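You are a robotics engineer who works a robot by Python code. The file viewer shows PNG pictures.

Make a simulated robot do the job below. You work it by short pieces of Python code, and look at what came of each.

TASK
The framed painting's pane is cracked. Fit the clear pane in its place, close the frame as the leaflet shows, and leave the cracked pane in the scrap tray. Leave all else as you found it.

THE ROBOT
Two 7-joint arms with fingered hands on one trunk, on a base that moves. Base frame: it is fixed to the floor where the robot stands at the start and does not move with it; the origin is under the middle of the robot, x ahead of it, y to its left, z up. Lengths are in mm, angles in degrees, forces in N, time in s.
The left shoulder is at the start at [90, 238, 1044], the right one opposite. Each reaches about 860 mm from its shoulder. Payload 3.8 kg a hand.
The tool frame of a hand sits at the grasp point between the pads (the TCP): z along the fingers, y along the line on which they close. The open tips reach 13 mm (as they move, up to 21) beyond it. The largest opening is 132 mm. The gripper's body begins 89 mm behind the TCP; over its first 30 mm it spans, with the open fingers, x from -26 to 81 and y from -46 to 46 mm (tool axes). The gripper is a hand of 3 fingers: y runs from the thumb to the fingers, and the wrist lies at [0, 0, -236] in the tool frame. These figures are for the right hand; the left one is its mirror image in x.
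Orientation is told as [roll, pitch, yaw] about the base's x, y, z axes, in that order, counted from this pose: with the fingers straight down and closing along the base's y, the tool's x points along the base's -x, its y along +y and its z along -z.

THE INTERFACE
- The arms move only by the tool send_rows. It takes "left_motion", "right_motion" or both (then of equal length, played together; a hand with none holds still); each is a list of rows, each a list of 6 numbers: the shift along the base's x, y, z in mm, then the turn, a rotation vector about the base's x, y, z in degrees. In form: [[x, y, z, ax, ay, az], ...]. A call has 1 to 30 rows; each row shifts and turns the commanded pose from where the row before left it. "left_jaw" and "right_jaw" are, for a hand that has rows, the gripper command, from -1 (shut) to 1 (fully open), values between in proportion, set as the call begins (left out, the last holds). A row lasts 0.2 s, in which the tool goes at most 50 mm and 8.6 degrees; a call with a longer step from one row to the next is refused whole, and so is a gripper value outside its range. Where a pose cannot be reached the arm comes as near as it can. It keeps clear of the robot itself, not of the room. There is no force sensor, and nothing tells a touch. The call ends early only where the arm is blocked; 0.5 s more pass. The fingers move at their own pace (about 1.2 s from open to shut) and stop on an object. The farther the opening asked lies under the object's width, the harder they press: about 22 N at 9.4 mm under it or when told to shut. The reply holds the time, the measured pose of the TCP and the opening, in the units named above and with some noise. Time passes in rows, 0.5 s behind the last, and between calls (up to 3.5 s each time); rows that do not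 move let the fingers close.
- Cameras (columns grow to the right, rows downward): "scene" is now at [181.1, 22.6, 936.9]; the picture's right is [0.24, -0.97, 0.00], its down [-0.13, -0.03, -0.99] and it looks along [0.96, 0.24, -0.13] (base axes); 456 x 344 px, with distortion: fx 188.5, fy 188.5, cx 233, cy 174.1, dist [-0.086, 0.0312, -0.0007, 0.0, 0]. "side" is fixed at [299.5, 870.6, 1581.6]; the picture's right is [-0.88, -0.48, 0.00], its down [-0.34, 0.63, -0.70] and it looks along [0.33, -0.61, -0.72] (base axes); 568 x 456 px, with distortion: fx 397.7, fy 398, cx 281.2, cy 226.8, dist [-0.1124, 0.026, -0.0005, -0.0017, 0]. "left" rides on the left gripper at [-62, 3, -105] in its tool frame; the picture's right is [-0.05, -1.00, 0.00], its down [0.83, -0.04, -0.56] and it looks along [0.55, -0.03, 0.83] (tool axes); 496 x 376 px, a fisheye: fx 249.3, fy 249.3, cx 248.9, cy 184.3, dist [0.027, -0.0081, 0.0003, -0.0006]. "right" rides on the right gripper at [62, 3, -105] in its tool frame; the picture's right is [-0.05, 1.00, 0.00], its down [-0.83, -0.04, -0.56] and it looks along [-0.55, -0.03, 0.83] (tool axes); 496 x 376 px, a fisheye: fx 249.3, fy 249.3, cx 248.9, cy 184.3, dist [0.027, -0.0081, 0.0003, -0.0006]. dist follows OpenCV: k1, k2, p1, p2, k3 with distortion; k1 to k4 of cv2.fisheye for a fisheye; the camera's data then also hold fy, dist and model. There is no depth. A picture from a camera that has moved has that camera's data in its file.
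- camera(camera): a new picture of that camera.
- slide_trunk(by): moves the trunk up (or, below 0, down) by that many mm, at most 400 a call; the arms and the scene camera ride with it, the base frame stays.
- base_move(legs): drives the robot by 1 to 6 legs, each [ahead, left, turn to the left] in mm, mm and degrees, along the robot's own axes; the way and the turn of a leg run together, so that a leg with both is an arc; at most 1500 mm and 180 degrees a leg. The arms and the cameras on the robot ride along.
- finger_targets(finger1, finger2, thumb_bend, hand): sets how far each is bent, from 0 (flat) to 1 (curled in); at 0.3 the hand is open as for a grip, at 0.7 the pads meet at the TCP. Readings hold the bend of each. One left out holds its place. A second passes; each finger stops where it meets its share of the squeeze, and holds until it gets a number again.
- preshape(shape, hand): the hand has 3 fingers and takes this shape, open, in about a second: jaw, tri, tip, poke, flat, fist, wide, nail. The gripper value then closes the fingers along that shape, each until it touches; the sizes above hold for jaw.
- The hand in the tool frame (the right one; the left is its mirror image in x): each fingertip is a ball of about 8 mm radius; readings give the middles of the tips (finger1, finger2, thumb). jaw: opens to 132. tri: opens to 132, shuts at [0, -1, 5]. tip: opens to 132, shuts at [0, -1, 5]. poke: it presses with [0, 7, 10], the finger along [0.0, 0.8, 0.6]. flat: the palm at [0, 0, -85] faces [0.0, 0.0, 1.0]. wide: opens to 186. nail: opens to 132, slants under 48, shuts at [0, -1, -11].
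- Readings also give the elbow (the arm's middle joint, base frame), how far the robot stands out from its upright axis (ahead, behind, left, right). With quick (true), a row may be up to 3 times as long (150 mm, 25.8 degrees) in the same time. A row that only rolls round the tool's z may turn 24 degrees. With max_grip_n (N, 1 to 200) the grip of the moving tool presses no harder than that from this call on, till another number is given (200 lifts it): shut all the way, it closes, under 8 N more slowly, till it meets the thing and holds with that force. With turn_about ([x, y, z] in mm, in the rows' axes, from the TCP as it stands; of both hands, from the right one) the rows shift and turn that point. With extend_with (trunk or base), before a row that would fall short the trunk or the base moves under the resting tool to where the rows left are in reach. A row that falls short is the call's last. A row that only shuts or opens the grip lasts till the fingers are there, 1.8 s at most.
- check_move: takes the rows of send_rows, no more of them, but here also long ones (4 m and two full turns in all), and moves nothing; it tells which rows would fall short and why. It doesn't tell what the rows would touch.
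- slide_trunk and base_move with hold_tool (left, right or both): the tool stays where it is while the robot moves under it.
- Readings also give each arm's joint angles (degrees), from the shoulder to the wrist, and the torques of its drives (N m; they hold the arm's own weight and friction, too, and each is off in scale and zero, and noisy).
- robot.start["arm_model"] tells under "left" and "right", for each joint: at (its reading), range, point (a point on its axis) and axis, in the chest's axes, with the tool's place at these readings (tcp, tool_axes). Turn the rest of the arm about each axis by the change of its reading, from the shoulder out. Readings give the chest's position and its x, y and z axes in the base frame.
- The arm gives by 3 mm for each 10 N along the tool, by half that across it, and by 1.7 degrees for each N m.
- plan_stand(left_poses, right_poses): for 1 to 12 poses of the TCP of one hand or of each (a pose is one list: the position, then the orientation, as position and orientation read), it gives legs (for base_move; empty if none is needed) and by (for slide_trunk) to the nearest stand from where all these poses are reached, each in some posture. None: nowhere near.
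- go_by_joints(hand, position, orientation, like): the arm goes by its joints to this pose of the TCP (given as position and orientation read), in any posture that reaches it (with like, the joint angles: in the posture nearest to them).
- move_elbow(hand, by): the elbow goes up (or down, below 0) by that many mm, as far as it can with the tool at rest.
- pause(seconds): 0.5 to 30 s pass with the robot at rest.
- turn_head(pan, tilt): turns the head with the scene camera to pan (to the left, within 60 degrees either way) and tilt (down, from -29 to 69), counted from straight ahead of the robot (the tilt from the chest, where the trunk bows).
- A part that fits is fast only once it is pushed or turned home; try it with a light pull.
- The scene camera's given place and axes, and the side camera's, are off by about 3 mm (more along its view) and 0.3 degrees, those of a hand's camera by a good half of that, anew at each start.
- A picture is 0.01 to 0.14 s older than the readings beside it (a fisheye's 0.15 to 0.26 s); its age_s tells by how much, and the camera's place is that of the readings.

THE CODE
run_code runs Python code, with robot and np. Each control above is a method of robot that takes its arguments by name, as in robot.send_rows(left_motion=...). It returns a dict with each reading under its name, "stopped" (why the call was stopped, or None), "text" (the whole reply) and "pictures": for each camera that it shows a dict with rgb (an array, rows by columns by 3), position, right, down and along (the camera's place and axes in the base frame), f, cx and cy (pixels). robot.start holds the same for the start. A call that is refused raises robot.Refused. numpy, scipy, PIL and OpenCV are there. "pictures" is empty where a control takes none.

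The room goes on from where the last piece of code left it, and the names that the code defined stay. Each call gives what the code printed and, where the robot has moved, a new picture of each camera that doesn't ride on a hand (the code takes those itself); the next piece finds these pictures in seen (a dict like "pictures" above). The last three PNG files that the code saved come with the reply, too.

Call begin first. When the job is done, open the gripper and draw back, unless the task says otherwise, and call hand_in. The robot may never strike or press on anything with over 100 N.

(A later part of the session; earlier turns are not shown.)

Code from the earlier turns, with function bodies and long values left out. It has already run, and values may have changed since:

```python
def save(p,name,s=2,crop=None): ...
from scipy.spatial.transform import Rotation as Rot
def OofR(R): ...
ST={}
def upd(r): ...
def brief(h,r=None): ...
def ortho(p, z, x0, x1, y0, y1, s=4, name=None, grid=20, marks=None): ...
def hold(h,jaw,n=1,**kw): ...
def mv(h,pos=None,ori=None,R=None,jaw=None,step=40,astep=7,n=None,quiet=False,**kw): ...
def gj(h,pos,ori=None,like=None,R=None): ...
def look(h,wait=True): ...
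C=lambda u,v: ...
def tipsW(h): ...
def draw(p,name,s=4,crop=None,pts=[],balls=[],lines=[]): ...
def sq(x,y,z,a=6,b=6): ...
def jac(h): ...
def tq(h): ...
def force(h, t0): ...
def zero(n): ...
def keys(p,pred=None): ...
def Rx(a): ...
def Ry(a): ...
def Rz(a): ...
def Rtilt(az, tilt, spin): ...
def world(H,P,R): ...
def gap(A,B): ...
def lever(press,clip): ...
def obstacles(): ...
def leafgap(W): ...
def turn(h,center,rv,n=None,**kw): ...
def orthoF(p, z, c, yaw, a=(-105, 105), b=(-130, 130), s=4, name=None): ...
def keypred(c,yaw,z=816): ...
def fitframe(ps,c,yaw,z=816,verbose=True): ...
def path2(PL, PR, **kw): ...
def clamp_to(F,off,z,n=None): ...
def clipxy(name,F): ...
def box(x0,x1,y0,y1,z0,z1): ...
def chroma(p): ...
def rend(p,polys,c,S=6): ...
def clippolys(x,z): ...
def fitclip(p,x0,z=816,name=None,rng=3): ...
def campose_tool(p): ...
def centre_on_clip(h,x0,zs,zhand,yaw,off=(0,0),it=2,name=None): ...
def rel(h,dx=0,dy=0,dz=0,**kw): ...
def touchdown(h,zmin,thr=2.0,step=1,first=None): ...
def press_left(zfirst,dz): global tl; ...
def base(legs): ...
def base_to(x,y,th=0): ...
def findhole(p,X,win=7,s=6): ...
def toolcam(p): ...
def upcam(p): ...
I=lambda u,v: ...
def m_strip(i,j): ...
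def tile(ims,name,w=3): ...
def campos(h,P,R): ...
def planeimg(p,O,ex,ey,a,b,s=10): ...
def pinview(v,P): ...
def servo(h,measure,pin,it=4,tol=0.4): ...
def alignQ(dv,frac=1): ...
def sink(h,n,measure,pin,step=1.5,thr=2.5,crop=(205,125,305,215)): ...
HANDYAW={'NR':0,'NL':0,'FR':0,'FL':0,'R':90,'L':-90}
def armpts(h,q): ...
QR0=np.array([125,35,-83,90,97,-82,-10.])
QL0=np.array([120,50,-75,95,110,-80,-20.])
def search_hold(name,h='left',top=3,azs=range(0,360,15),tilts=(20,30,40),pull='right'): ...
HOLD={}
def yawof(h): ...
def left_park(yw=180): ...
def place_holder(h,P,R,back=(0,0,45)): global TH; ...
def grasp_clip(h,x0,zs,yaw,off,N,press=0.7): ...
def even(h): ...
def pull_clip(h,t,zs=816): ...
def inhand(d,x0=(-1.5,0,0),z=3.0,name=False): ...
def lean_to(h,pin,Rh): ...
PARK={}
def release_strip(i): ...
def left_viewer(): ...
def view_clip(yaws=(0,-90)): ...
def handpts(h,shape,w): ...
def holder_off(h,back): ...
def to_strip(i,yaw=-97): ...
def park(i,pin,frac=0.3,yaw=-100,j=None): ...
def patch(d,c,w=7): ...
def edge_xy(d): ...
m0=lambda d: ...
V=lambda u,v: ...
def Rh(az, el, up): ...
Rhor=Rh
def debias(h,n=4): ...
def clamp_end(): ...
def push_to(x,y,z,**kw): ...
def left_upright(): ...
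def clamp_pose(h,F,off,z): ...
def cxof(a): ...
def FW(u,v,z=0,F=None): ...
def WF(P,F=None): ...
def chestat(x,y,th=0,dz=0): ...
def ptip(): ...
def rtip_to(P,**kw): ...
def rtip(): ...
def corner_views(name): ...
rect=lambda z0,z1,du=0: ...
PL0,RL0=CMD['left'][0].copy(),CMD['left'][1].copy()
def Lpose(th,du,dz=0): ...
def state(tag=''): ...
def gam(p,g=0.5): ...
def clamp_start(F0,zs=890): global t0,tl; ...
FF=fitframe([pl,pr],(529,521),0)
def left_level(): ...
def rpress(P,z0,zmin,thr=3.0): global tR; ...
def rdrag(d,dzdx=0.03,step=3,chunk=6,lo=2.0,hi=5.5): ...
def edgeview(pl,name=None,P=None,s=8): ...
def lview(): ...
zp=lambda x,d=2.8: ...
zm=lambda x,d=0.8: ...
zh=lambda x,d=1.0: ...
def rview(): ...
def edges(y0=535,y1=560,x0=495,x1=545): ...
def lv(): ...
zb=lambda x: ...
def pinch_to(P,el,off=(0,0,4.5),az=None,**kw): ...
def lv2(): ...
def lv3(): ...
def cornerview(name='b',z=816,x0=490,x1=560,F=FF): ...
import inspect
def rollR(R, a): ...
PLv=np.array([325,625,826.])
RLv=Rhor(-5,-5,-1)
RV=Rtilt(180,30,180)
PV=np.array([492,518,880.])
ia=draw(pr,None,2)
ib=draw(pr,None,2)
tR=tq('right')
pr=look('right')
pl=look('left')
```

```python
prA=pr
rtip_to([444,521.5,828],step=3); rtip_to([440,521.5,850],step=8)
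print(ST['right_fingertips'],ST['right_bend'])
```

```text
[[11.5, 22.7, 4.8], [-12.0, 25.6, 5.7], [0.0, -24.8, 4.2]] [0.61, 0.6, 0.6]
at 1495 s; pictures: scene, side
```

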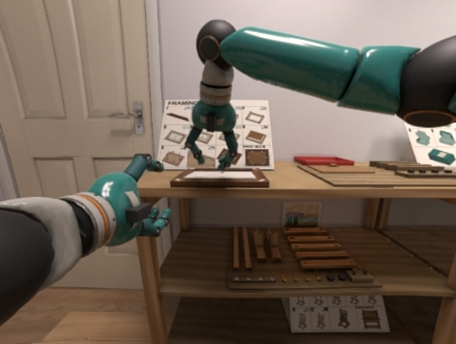

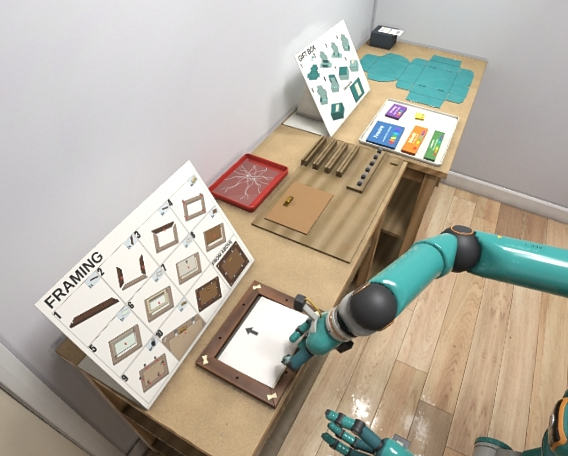

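```python
RT=np.array([-12.2,24.0,5.2])
RR=Rot.from_rotvec([8,0,0],degrees=True).as_matrix()@Rtilt(180,13,180)
rtip_to([442,521.5,845],step=8)
rpress([442,521.5],826,823,1.5)
pr=look('right'); ia=ortho(pr,819,430,490,400,640,6,None,5)
tile([ia],'a',1)
pl=look('left'); draw(gam(pl,.7),'b',5,(200,40,330,290));
```

```text
827 [442.5  521.04 825.96] [ 0.08  0.18 -0.47]
   826 [441.9  521.24 824.46] [ 0.03  0.21 -0.28]
   825 [441.9  521.24 824.06] [-0.22 -0.29 -0.82]
   824 [441.8  521.14 824.16] [-0.36 -0.18 -1.76]
at 1500 s; pictures: scene, side, a.png, b.png
```

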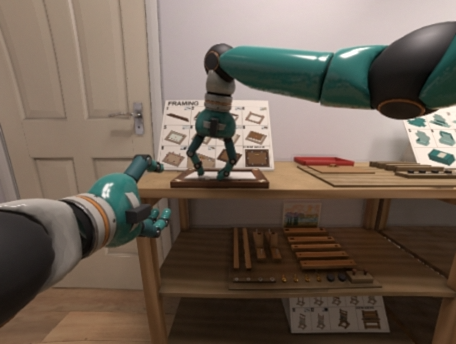

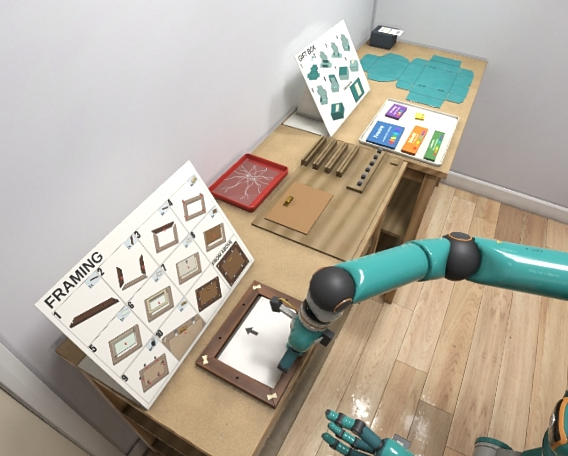

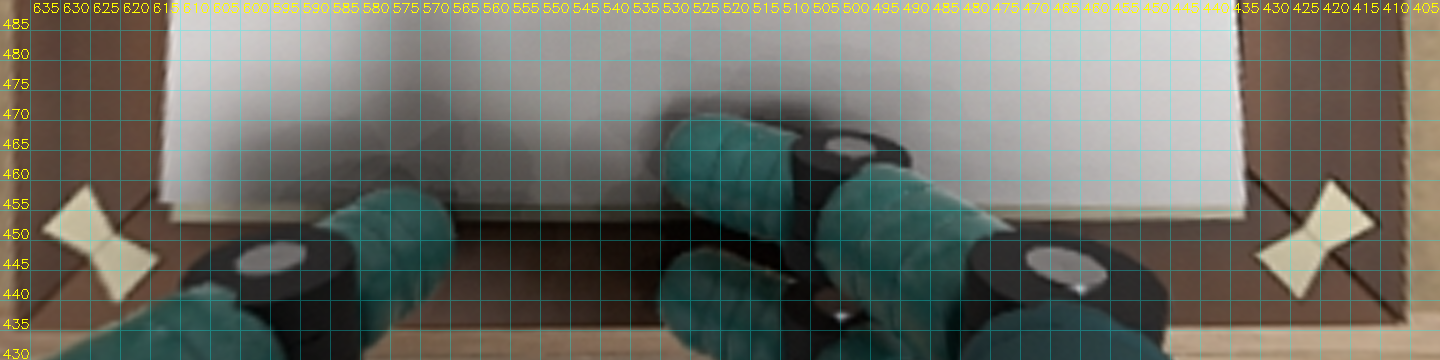

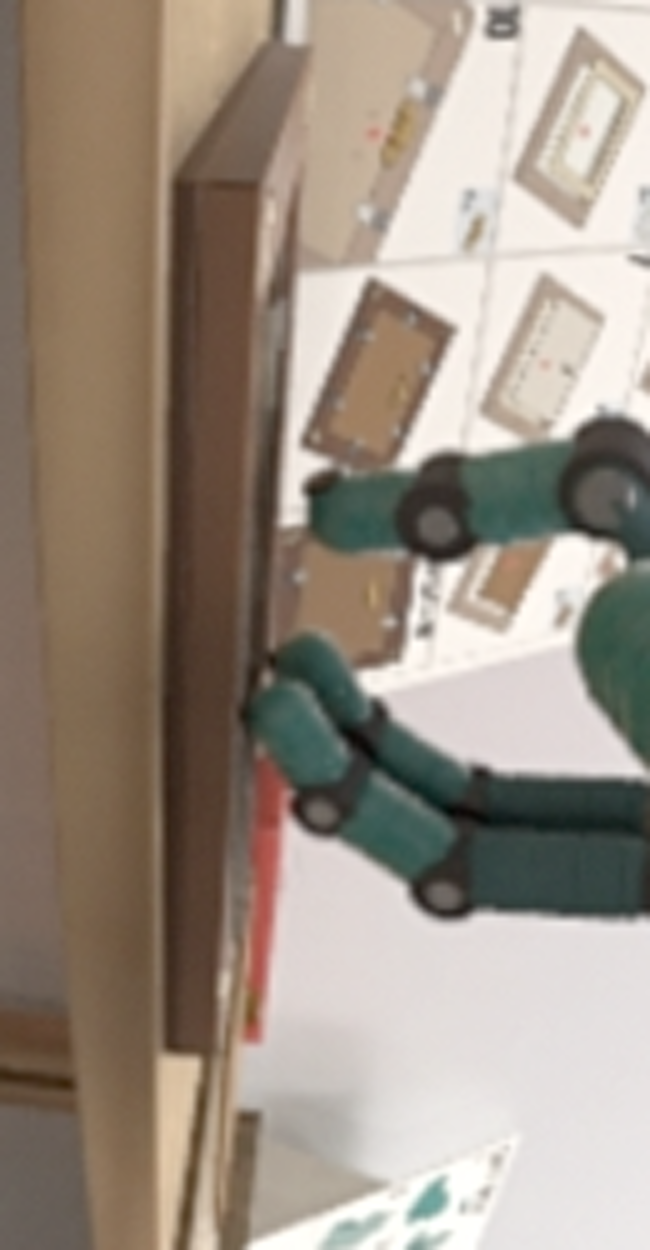

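```python
ims_=[]
for xx in [449,452,455,457.5]:
    rtip_to([xx,521.5,824.7],step=2); print(rtip(),force('right',tR))
    pr=look('right'); ims_.append(ortho(pr,819,435,480,400,640,6,None,5))
tile(ims_,'a',1); save(pr,'b',3)
```

```text
[449.4  522.15 825.65] [ 1.43 -0.44 -2.33]
[451.9  521.65 825.05] [ 1.75  0.33 -1.4 ]
[456.06 522.31 825.46] [ 0.74 -0.45 -1.24]
[457.96 520.91 826.16] [ 1.4  -0.09 -1.36]
at 1506 s; pictures: scene, side, a.png, b.png
```

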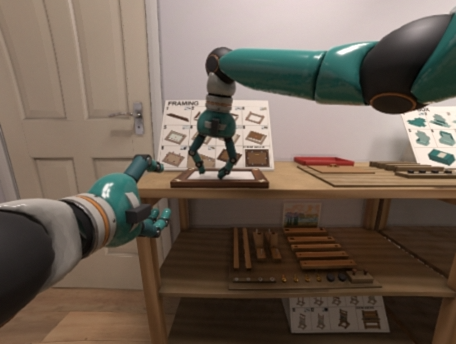

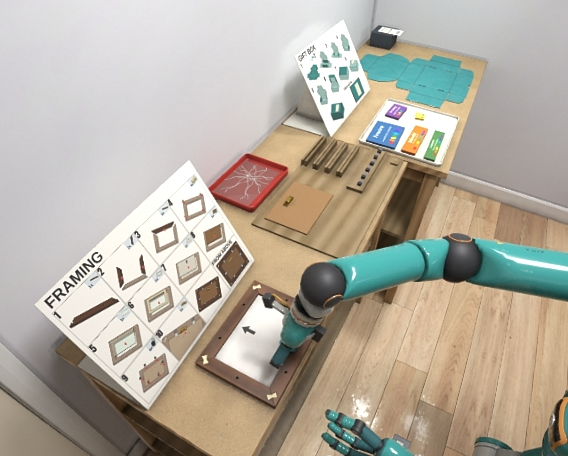

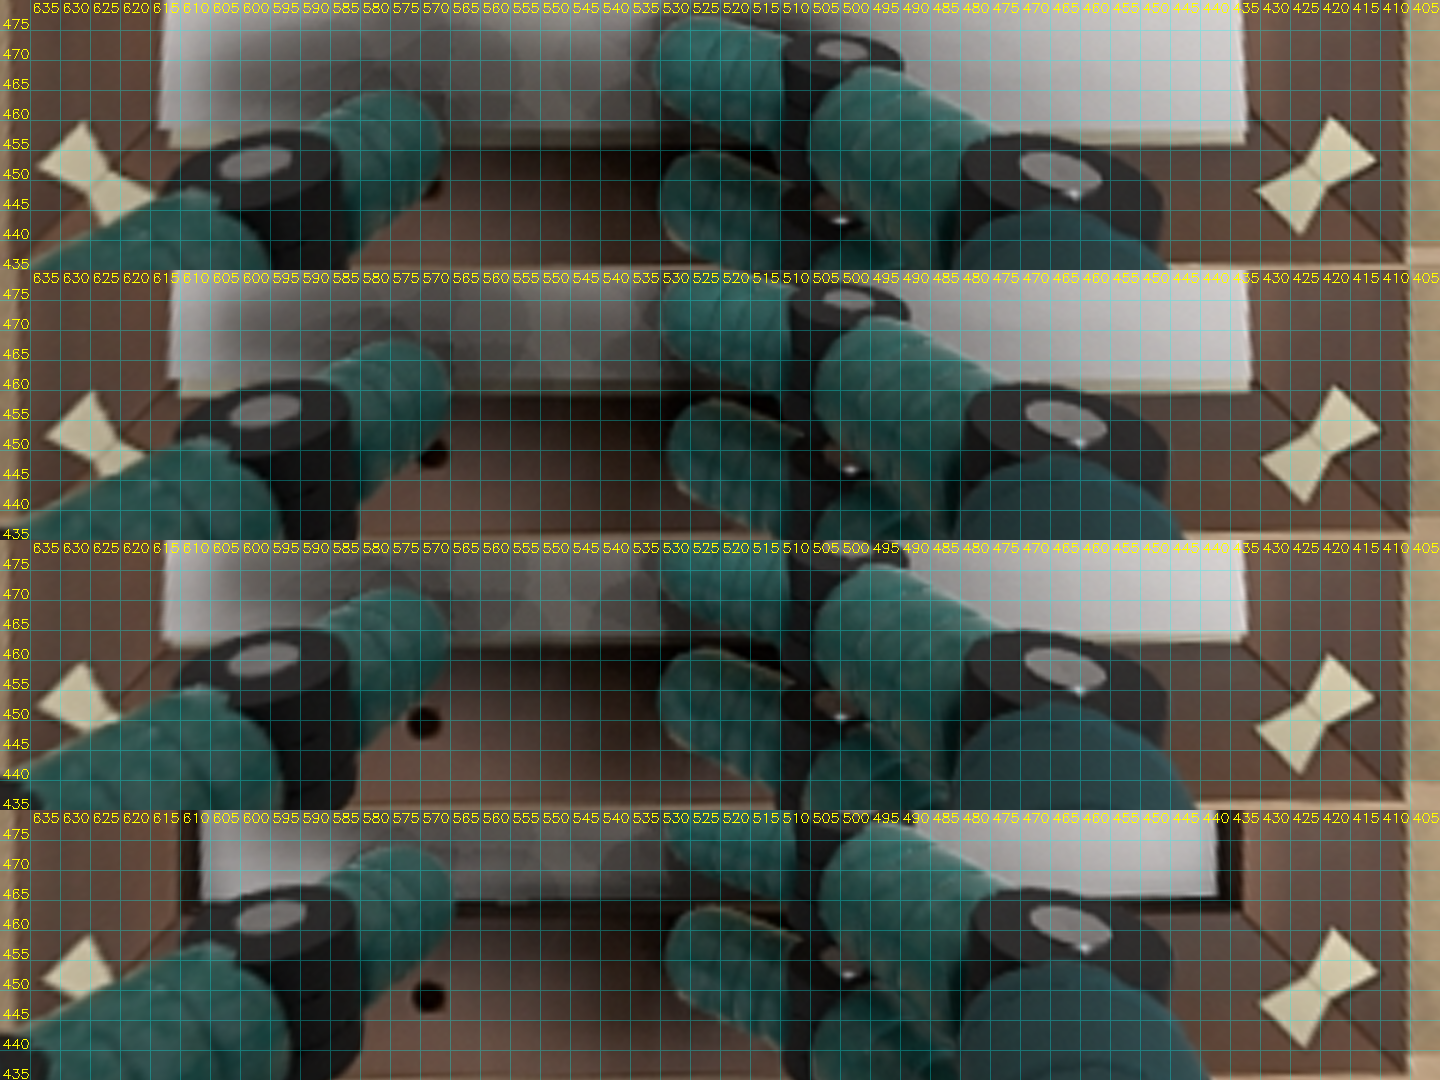

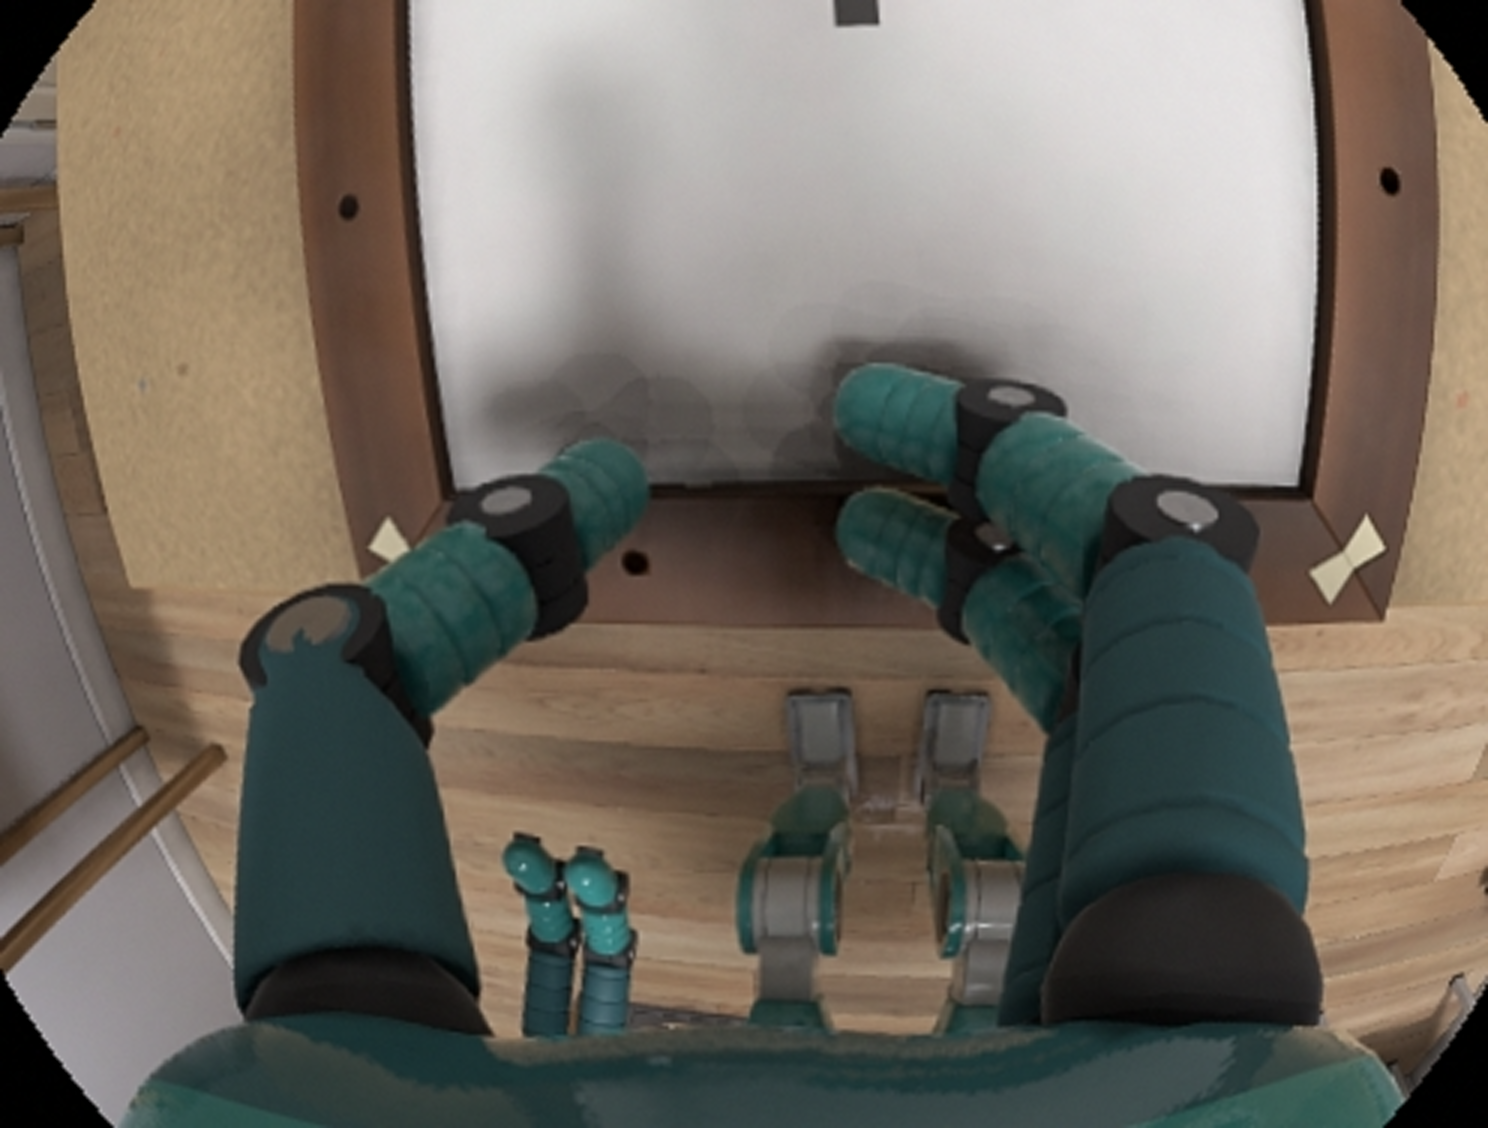

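```python
rtip_to([457.5,521.5,850],step=8)
mv('right',PV,R=RV,jaw=1,step=20)
pr=look('right'); save(pr,'a',3)
ortho(pr,810.7,425,630,395,645,5,'b',10)
print(fitframe([pr],FF[:2],FF[2]))
```

```text
right pos [492.8, 518.4, 880.1] ori [-0.2, 29.8, 180.0] w 128.6 err [0.8 0.4 0.1] stop None
frame [527.8  521.34   0.33] n 2 res [ 0. -0. -0.  0.]
[527.8  521.34   0.33]
at 1508 s; pictures: scene, side, a.png, b.png
```

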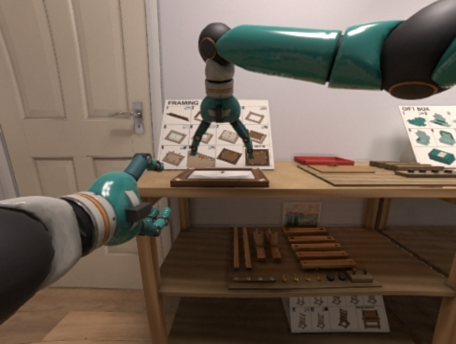

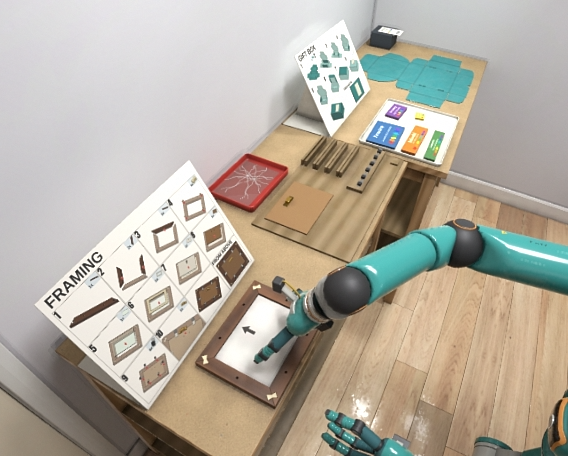

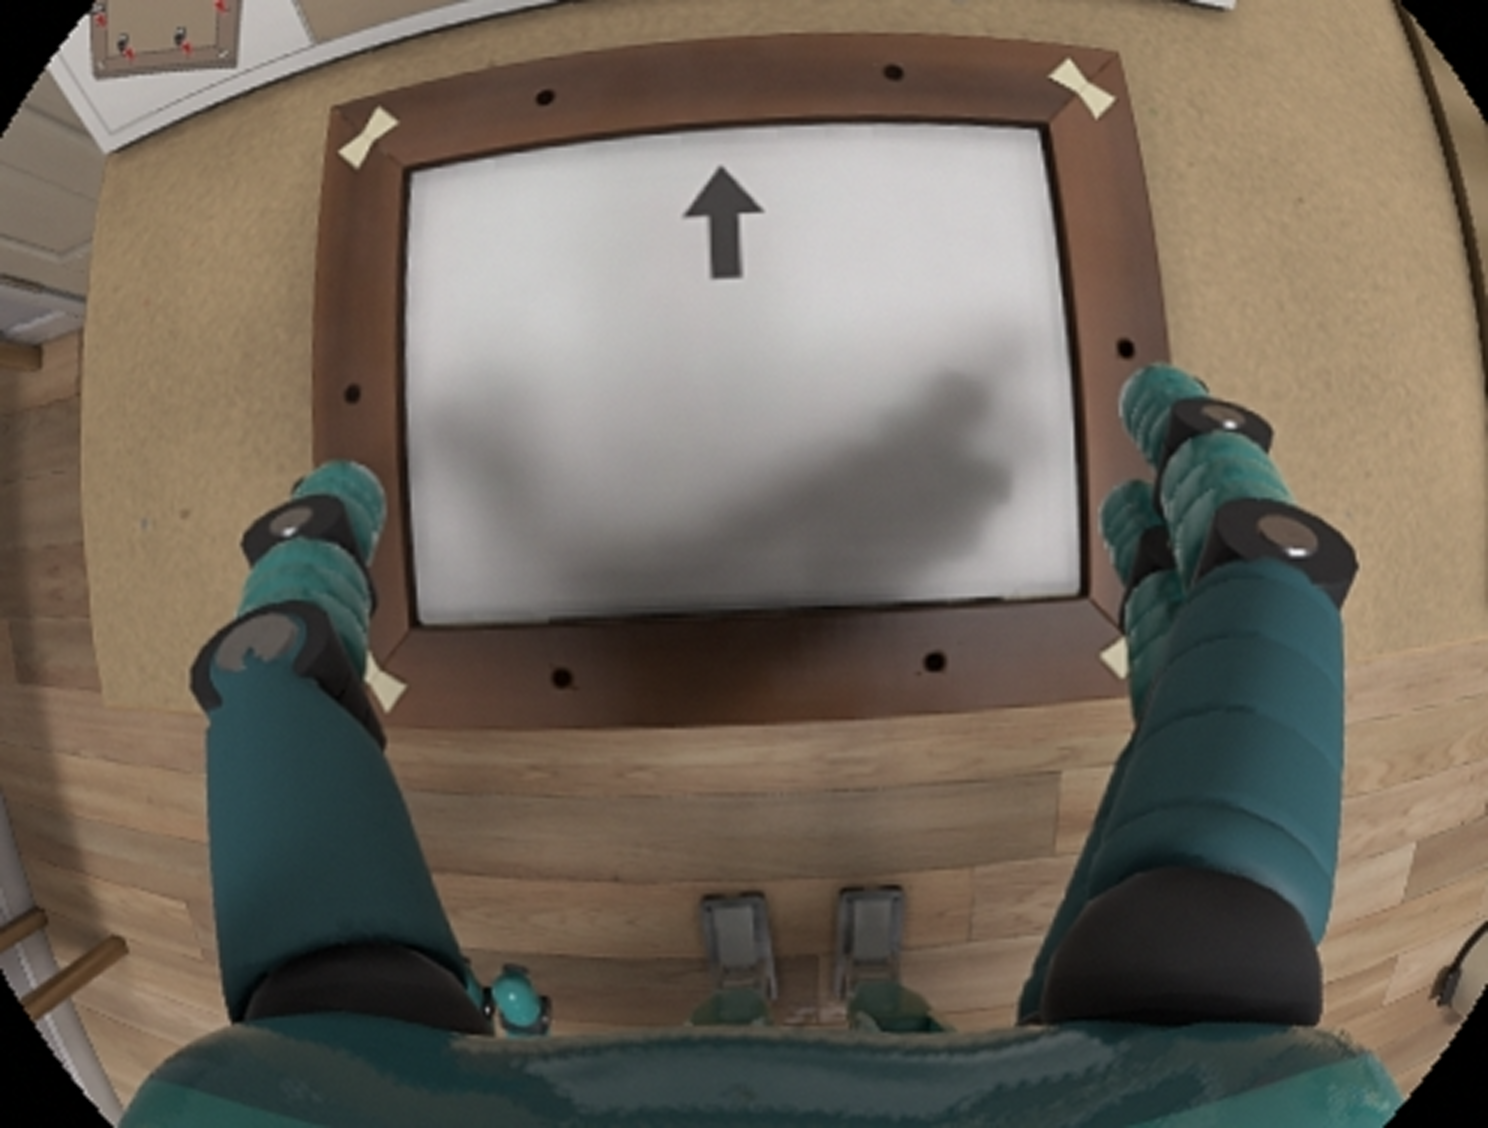

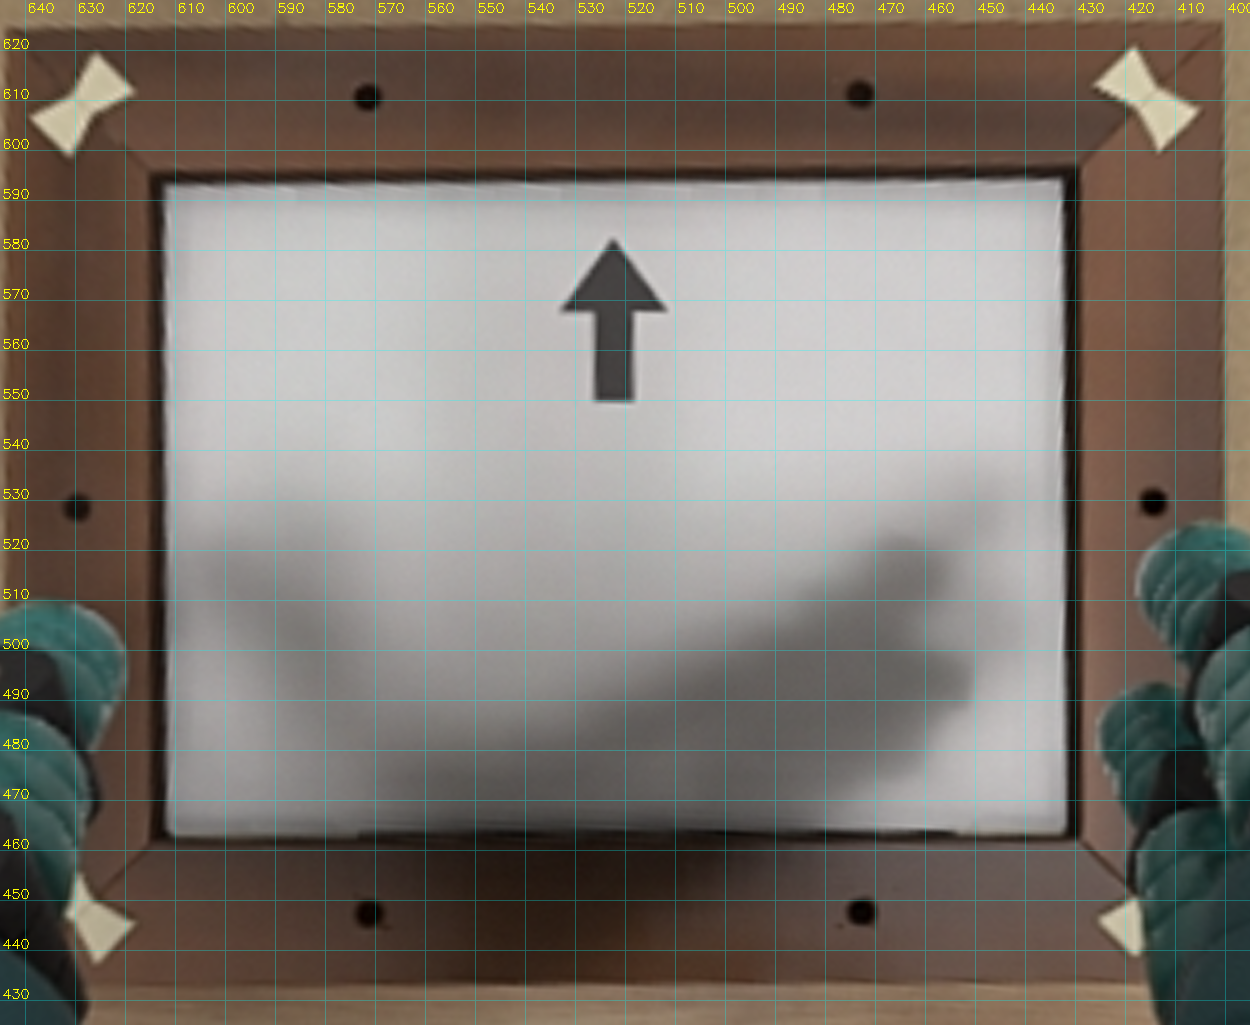

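```python
FF[:]=[528.3,521.3,0.35] if isinstance(FF,np.ndarray) else [528.3,521.3,0.35]
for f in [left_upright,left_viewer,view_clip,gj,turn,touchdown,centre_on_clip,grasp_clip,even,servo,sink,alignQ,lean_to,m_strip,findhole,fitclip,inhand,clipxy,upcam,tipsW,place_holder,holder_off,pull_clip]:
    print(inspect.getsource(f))
print(PL0,QL0,QR0,HOLD,HANDYAW,PARK,FF)
```

```text
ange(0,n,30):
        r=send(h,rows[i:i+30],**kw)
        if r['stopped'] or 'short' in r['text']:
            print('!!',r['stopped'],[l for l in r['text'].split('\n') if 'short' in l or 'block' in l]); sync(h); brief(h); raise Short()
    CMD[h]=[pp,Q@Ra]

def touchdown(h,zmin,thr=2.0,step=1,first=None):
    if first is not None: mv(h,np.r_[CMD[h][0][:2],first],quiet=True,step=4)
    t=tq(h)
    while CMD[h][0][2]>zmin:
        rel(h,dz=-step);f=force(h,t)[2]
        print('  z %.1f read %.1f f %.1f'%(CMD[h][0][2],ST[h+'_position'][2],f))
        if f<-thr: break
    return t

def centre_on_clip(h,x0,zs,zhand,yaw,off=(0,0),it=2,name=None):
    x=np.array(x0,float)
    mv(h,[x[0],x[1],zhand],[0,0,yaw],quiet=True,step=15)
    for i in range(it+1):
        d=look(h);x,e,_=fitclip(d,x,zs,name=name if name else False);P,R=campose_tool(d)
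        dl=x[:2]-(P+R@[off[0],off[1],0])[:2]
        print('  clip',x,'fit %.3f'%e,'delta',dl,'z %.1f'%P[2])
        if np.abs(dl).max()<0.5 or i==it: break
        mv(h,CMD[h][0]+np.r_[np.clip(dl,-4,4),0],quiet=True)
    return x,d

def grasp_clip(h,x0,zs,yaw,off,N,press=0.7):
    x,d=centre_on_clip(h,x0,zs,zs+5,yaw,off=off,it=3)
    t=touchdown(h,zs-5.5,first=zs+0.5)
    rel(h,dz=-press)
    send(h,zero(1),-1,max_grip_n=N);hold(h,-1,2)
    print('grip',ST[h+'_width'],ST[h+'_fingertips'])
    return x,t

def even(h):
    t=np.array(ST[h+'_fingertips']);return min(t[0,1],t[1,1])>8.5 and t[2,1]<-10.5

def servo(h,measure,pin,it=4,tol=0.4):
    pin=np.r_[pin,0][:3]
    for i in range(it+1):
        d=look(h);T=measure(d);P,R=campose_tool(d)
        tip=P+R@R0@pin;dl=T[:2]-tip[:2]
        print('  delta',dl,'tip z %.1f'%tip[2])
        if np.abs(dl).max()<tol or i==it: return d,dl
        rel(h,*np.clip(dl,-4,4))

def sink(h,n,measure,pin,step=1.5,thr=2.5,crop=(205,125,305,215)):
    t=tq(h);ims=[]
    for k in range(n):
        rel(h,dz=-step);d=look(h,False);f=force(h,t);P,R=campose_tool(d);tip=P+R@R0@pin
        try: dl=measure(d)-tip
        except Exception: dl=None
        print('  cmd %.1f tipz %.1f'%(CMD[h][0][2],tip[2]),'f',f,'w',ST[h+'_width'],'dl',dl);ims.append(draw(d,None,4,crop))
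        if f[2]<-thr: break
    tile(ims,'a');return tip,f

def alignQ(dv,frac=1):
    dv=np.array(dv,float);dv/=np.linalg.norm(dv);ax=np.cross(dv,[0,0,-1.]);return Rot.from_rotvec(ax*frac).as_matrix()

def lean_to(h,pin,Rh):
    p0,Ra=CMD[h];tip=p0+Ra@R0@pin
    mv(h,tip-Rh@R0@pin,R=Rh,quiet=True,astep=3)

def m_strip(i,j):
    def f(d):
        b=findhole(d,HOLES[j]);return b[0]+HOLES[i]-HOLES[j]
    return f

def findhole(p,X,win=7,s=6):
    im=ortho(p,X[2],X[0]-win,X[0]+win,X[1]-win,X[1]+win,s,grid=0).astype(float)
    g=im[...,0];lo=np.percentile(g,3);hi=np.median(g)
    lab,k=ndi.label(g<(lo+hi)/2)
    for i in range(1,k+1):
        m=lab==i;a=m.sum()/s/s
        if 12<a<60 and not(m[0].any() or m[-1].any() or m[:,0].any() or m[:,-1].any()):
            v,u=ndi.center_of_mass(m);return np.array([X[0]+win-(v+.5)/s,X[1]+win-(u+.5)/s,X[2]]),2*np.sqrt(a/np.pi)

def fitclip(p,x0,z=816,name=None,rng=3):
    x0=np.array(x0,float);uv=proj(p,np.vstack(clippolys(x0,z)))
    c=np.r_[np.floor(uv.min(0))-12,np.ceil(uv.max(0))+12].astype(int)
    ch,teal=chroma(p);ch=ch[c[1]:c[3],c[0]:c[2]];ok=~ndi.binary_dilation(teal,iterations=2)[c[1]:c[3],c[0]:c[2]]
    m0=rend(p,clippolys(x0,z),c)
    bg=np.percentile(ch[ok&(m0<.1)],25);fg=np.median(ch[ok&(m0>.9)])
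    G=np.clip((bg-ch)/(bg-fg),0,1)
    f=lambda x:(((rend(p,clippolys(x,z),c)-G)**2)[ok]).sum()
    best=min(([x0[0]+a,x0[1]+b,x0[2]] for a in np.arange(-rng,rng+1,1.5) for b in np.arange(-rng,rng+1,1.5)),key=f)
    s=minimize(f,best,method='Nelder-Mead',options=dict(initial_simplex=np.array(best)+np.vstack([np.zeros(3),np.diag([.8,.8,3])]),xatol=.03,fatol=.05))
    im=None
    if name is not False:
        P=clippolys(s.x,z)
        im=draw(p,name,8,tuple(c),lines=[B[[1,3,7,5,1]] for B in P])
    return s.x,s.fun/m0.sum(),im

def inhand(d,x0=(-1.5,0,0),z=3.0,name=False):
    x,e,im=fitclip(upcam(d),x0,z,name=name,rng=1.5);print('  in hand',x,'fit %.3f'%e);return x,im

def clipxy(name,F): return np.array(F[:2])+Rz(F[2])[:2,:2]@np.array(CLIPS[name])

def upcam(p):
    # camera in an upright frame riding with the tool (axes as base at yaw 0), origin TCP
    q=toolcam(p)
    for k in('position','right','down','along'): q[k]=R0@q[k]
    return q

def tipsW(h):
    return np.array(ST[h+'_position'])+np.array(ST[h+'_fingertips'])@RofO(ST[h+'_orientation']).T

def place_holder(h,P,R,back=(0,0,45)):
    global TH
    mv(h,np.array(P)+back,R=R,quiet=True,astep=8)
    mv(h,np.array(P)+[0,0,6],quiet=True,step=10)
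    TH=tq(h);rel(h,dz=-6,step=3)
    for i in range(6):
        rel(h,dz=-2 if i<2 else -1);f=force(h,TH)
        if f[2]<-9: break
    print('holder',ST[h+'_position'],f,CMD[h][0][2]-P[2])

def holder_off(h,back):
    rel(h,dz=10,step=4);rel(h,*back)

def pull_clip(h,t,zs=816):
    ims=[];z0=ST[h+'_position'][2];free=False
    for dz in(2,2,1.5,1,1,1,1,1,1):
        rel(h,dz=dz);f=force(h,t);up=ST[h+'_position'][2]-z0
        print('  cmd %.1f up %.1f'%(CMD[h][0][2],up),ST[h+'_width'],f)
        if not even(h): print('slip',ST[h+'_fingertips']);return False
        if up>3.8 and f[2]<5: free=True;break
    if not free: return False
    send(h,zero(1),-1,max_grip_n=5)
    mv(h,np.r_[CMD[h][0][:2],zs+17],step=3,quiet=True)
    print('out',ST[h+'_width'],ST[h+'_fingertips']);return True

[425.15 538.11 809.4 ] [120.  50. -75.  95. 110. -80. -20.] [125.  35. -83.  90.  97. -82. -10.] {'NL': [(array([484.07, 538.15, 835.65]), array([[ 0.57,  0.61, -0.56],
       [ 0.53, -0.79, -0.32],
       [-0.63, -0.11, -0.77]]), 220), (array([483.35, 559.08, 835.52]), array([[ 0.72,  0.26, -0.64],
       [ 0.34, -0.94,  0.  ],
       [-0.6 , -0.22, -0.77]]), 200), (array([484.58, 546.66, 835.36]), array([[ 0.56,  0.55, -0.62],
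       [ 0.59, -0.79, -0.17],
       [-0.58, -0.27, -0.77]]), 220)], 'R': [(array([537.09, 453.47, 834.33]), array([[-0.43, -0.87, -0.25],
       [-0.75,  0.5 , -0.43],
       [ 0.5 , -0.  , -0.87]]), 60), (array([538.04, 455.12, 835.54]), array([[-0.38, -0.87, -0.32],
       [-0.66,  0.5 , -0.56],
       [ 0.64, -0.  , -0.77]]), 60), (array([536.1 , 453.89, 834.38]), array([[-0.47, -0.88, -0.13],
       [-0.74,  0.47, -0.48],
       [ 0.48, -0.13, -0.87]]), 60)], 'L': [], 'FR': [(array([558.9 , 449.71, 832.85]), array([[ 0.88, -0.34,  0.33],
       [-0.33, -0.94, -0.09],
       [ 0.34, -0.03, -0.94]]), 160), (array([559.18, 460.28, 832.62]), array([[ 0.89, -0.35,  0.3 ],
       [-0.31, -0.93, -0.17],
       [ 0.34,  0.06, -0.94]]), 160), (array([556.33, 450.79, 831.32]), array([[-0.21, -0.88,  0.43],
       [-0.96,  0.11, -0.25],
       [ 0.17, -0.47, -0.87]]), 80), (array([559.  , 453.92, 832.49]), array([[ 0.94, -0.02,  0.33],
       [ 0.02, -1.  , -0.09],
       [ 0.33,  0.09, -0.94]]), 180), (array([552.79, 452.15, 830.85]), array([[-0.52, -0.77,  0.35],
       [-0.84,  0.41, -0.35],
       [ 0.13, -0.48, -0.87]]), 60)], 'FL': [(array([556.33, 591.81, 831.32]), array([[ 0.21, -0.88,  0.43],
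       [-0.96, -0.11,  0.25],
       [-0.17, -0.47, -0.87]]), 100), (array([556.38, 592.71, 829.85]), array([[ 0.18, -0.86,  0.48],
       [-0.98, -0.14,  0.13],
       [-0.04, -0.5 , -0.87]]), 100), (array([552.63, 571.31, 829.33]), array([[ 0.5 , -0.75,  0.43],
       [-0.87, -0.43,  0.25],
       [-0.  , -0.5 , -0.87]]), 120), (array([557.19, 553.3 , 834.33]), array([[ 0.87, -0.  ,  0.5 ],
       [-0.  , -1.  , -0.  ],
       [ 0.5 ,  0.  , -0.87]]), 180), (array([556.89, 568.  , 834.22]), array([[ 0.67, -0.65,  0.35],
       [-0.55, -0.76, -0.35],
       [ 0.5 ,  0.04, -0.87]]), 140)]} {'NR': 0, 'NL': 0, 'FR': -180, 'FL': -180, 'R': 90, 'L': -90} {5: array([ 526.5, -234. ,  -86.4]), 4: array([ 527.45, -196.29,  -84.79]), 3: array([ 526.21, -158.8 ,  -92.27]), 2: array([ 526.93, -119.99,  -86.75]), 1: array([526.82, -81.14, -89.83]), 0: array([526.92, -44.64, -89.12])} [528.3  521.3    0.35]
at 1508 s; pictures: none, as the robot has not moved
```

```python
mv('right',[440,420,950],R=Rtilt(180,20,180),jaw=0,step=30,quiet=True)
for sp in(-120,-60,0,60,90):
    mv('right',[430,330,960],R=Rtilt(180,12,sp),astep=8,quiet=True)
print(ST['right_joint angles'])
left_upright()
mv('left',[230,720,980],[0,0,90])
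mv('right',[300,250,960],[0,0,90])
upd(robot.preshape(shape='nail',hand='right'))
base_to(60,430,0)
brief('left');brief('right');print(ST['left_joint angles'],ST['right_joint angles'])
```

```text
[116.0, 57.8, -59.2, 85.1, 85.2, -100.0, -126.9]
[102.6, 80.7, -69.4, 137.5, 43.6, -72.0, -98.6] [106.8, 977.0, 1089.6]
left pos [401.8, 677.4, 929.0] ori [0.3, 0.2, 90.0] w 66.4 err [ 1.8 -2.6 -1. ] stop None
[117.7, 60.1, -69.1, 81.2, 97.8, -99.6, -131.6] [185.1, 878.4, 1112.3]
left pos [228.5, 717.8, 977.0] ori [-0.2, 0.2, 90.0] w 66.4 err [-1.5 -2.2 -3. ] stop None
right pos [300.3, 251.6, 959.2] ori [-0.4, -0.2, 89.8] w 65.4 err [ 0.3  1.6 -0.8] stop None
[63.6, 434.8, -0.2] None []
left pos [479.5, 656.1, 978.0] ori [0.0, 0.3, 89.7] w 66.4 err [0. 0. 0.] stop None
right pos [548.0, 188.5, 958.1] ori [-0.2, -0.3, 89.5] w 131.8 err [0. 0. 0.] stop None
[118.5, 84.2, -60.2, 120.6, 113.3, -101.6, -112.6] [110.9, 78.5, -56.3, 107.6, 104.3, -104.4, -121.4]
at 1532 s; pictures: scene, side
```

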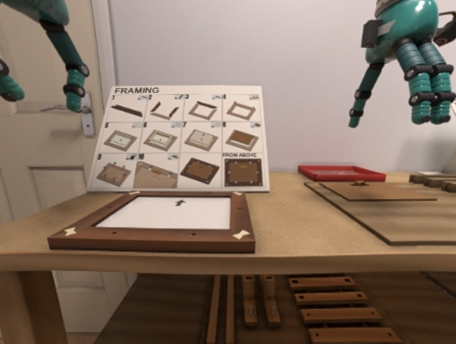

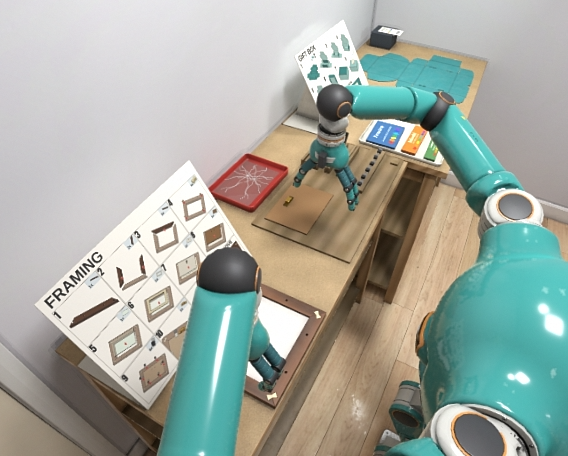

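```python
mv('right',[640,119,900],[0,0,90],jaw=-0.55,step=30)
debias('right')
mv('right',[660,119,880],[0,0,90])
pr=look('right'); save(pr,'a',3); ortho(pr,813.3,560,730,10,230,5,'b',10);
```

```text
right pos [638.9, 119.3, 903.2] ori [0.1, 0.3, 90.1] w 31.6 err [-1.1  0.3  3.2] stop None
right bias [-1.22 -0.1   1.22]
right pos [661.5, 120.3, 878.7] ori [0.2, 0.3, 90.1] w 30.0 err [ 1.5  1.3 -1.3] stop None
at 1538 s; pictures: scene, side, a.png, b.png
```

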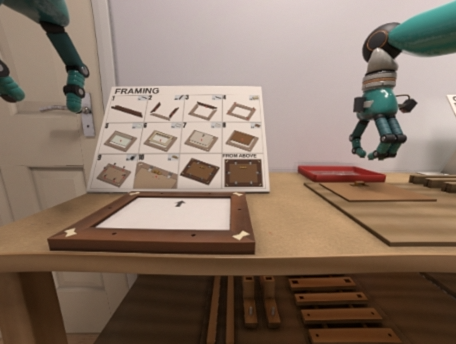

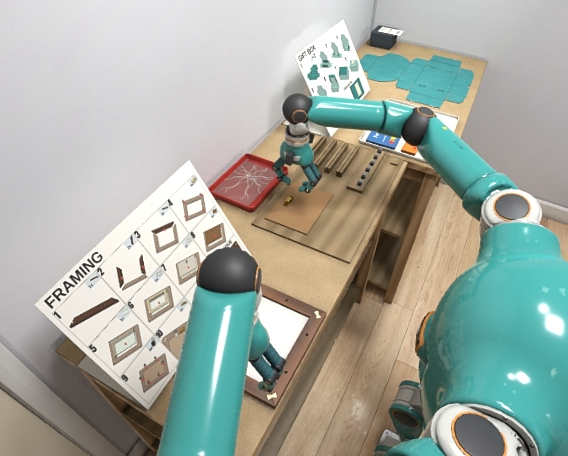

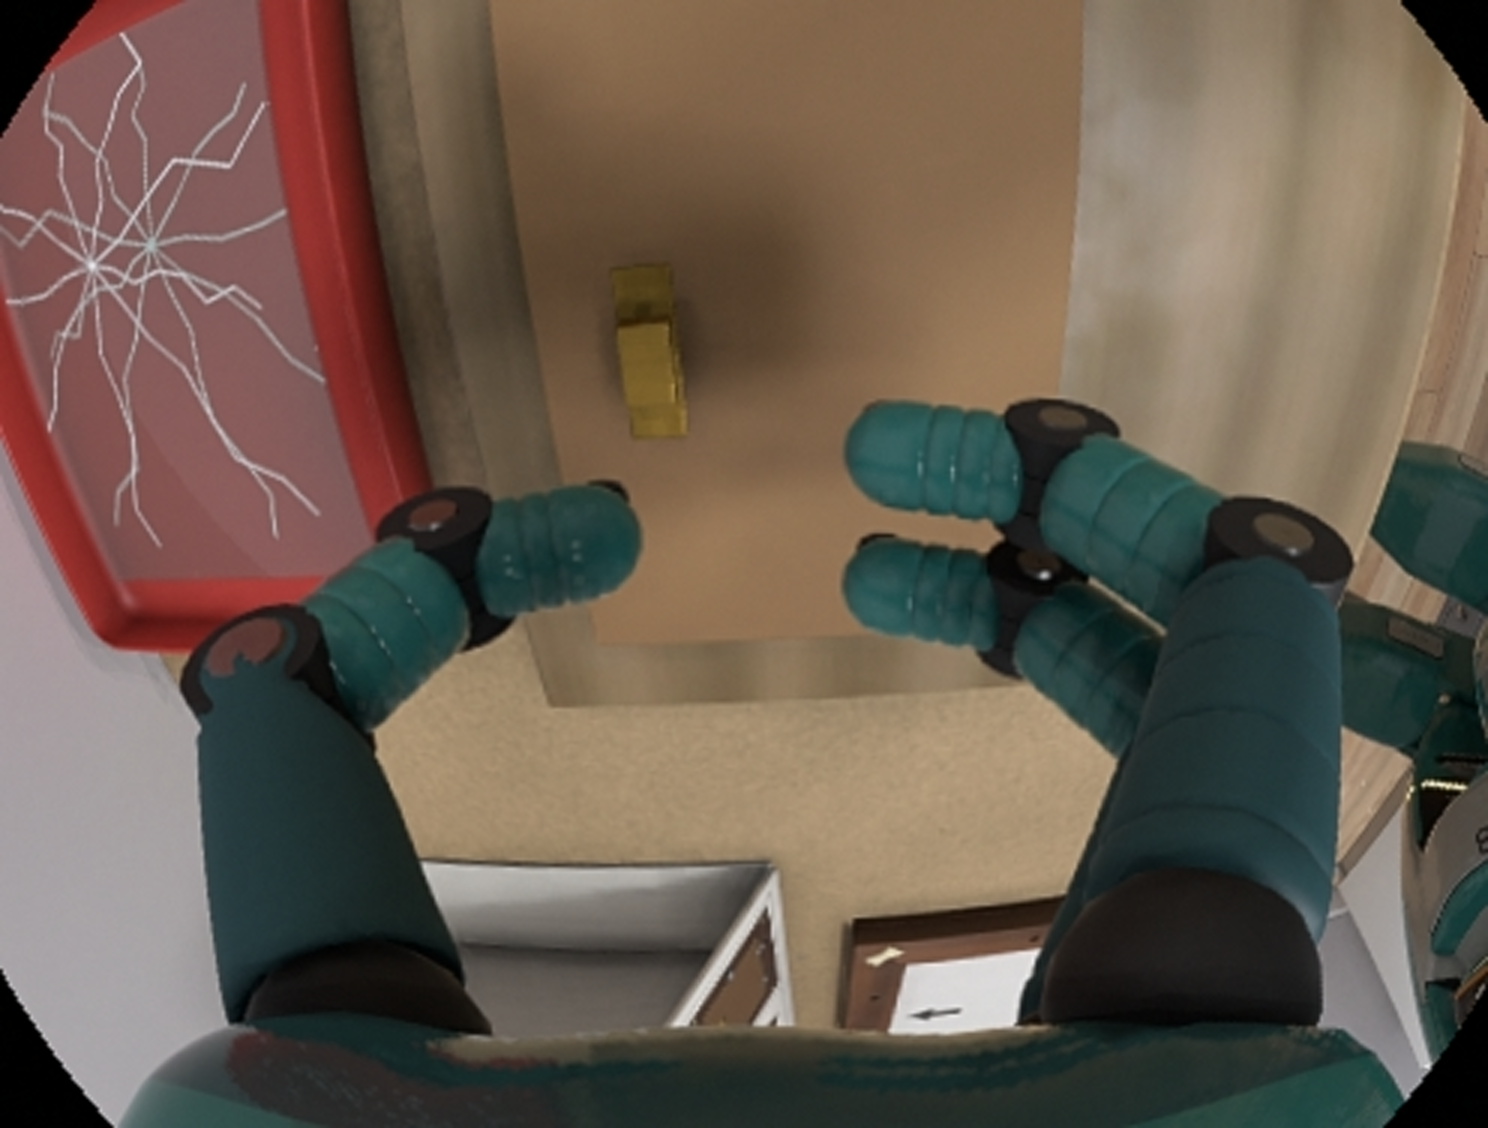

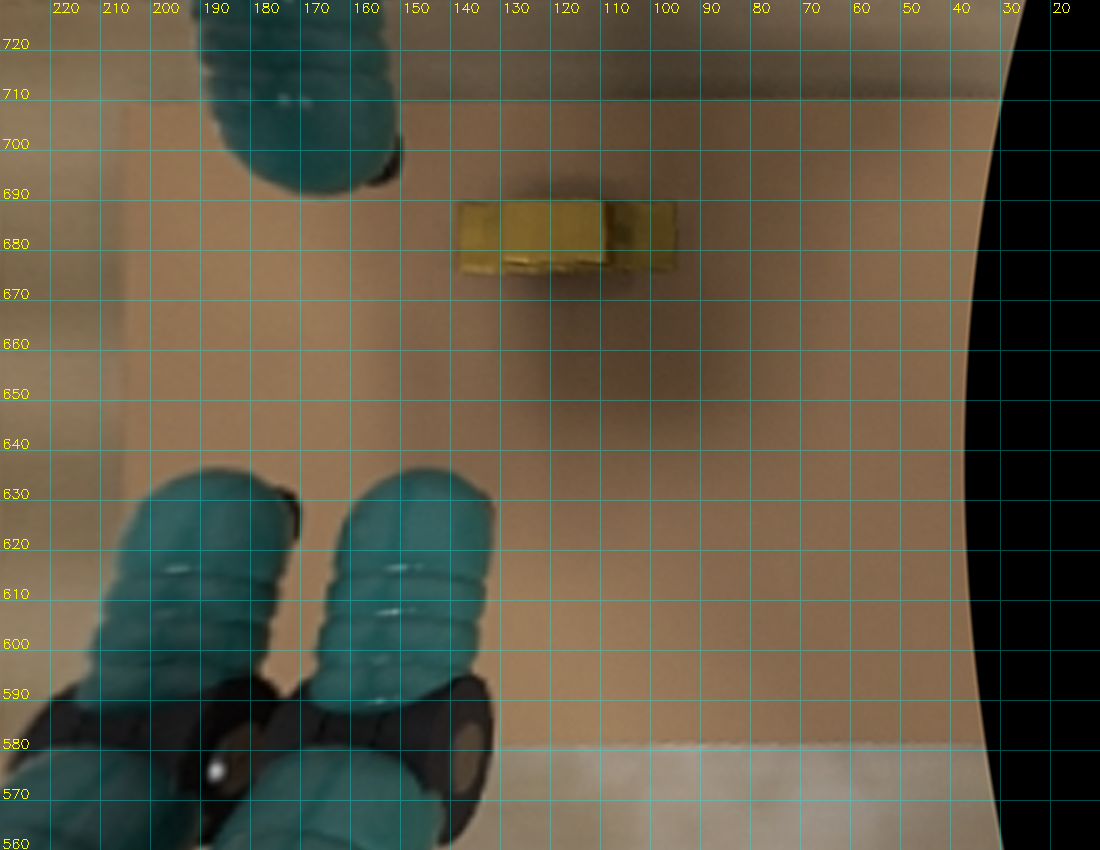

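```python
mv('right',[682.3,116,850],[0,0,90],step=20)
mv('right',[682.3,116,824],step=8)
pr=look('right'); P,R=campose_tool(pr); print(P,OofR(R),ST['right_fingertips'])
ortho(pr,814.5,655,715,80,150,12,'b',5,marks=[P]); save(pr,'a',3);
```

```text
right pos [682.6, 116.5, 849.8] ori [0.2, 0.2, 90.1] w 30.0 err [ 0.3  0.5 -0.2] stop None
right pos [683.0, 115.7, 823.7] ori [0.1, 0.3, 90.1] w 30.0 err [ 0.7 -0.3 -0.3] stop None
[681.86 115.94 823.8 ] [ 0.07  0.33 89.99] [[11.7, 22.9, -11.9], [-11.7, 22.3, -11.8], [-0.7, -23.6, -11.7]]
at 1541 s; pictures: scene, side, b.png, a.png
```

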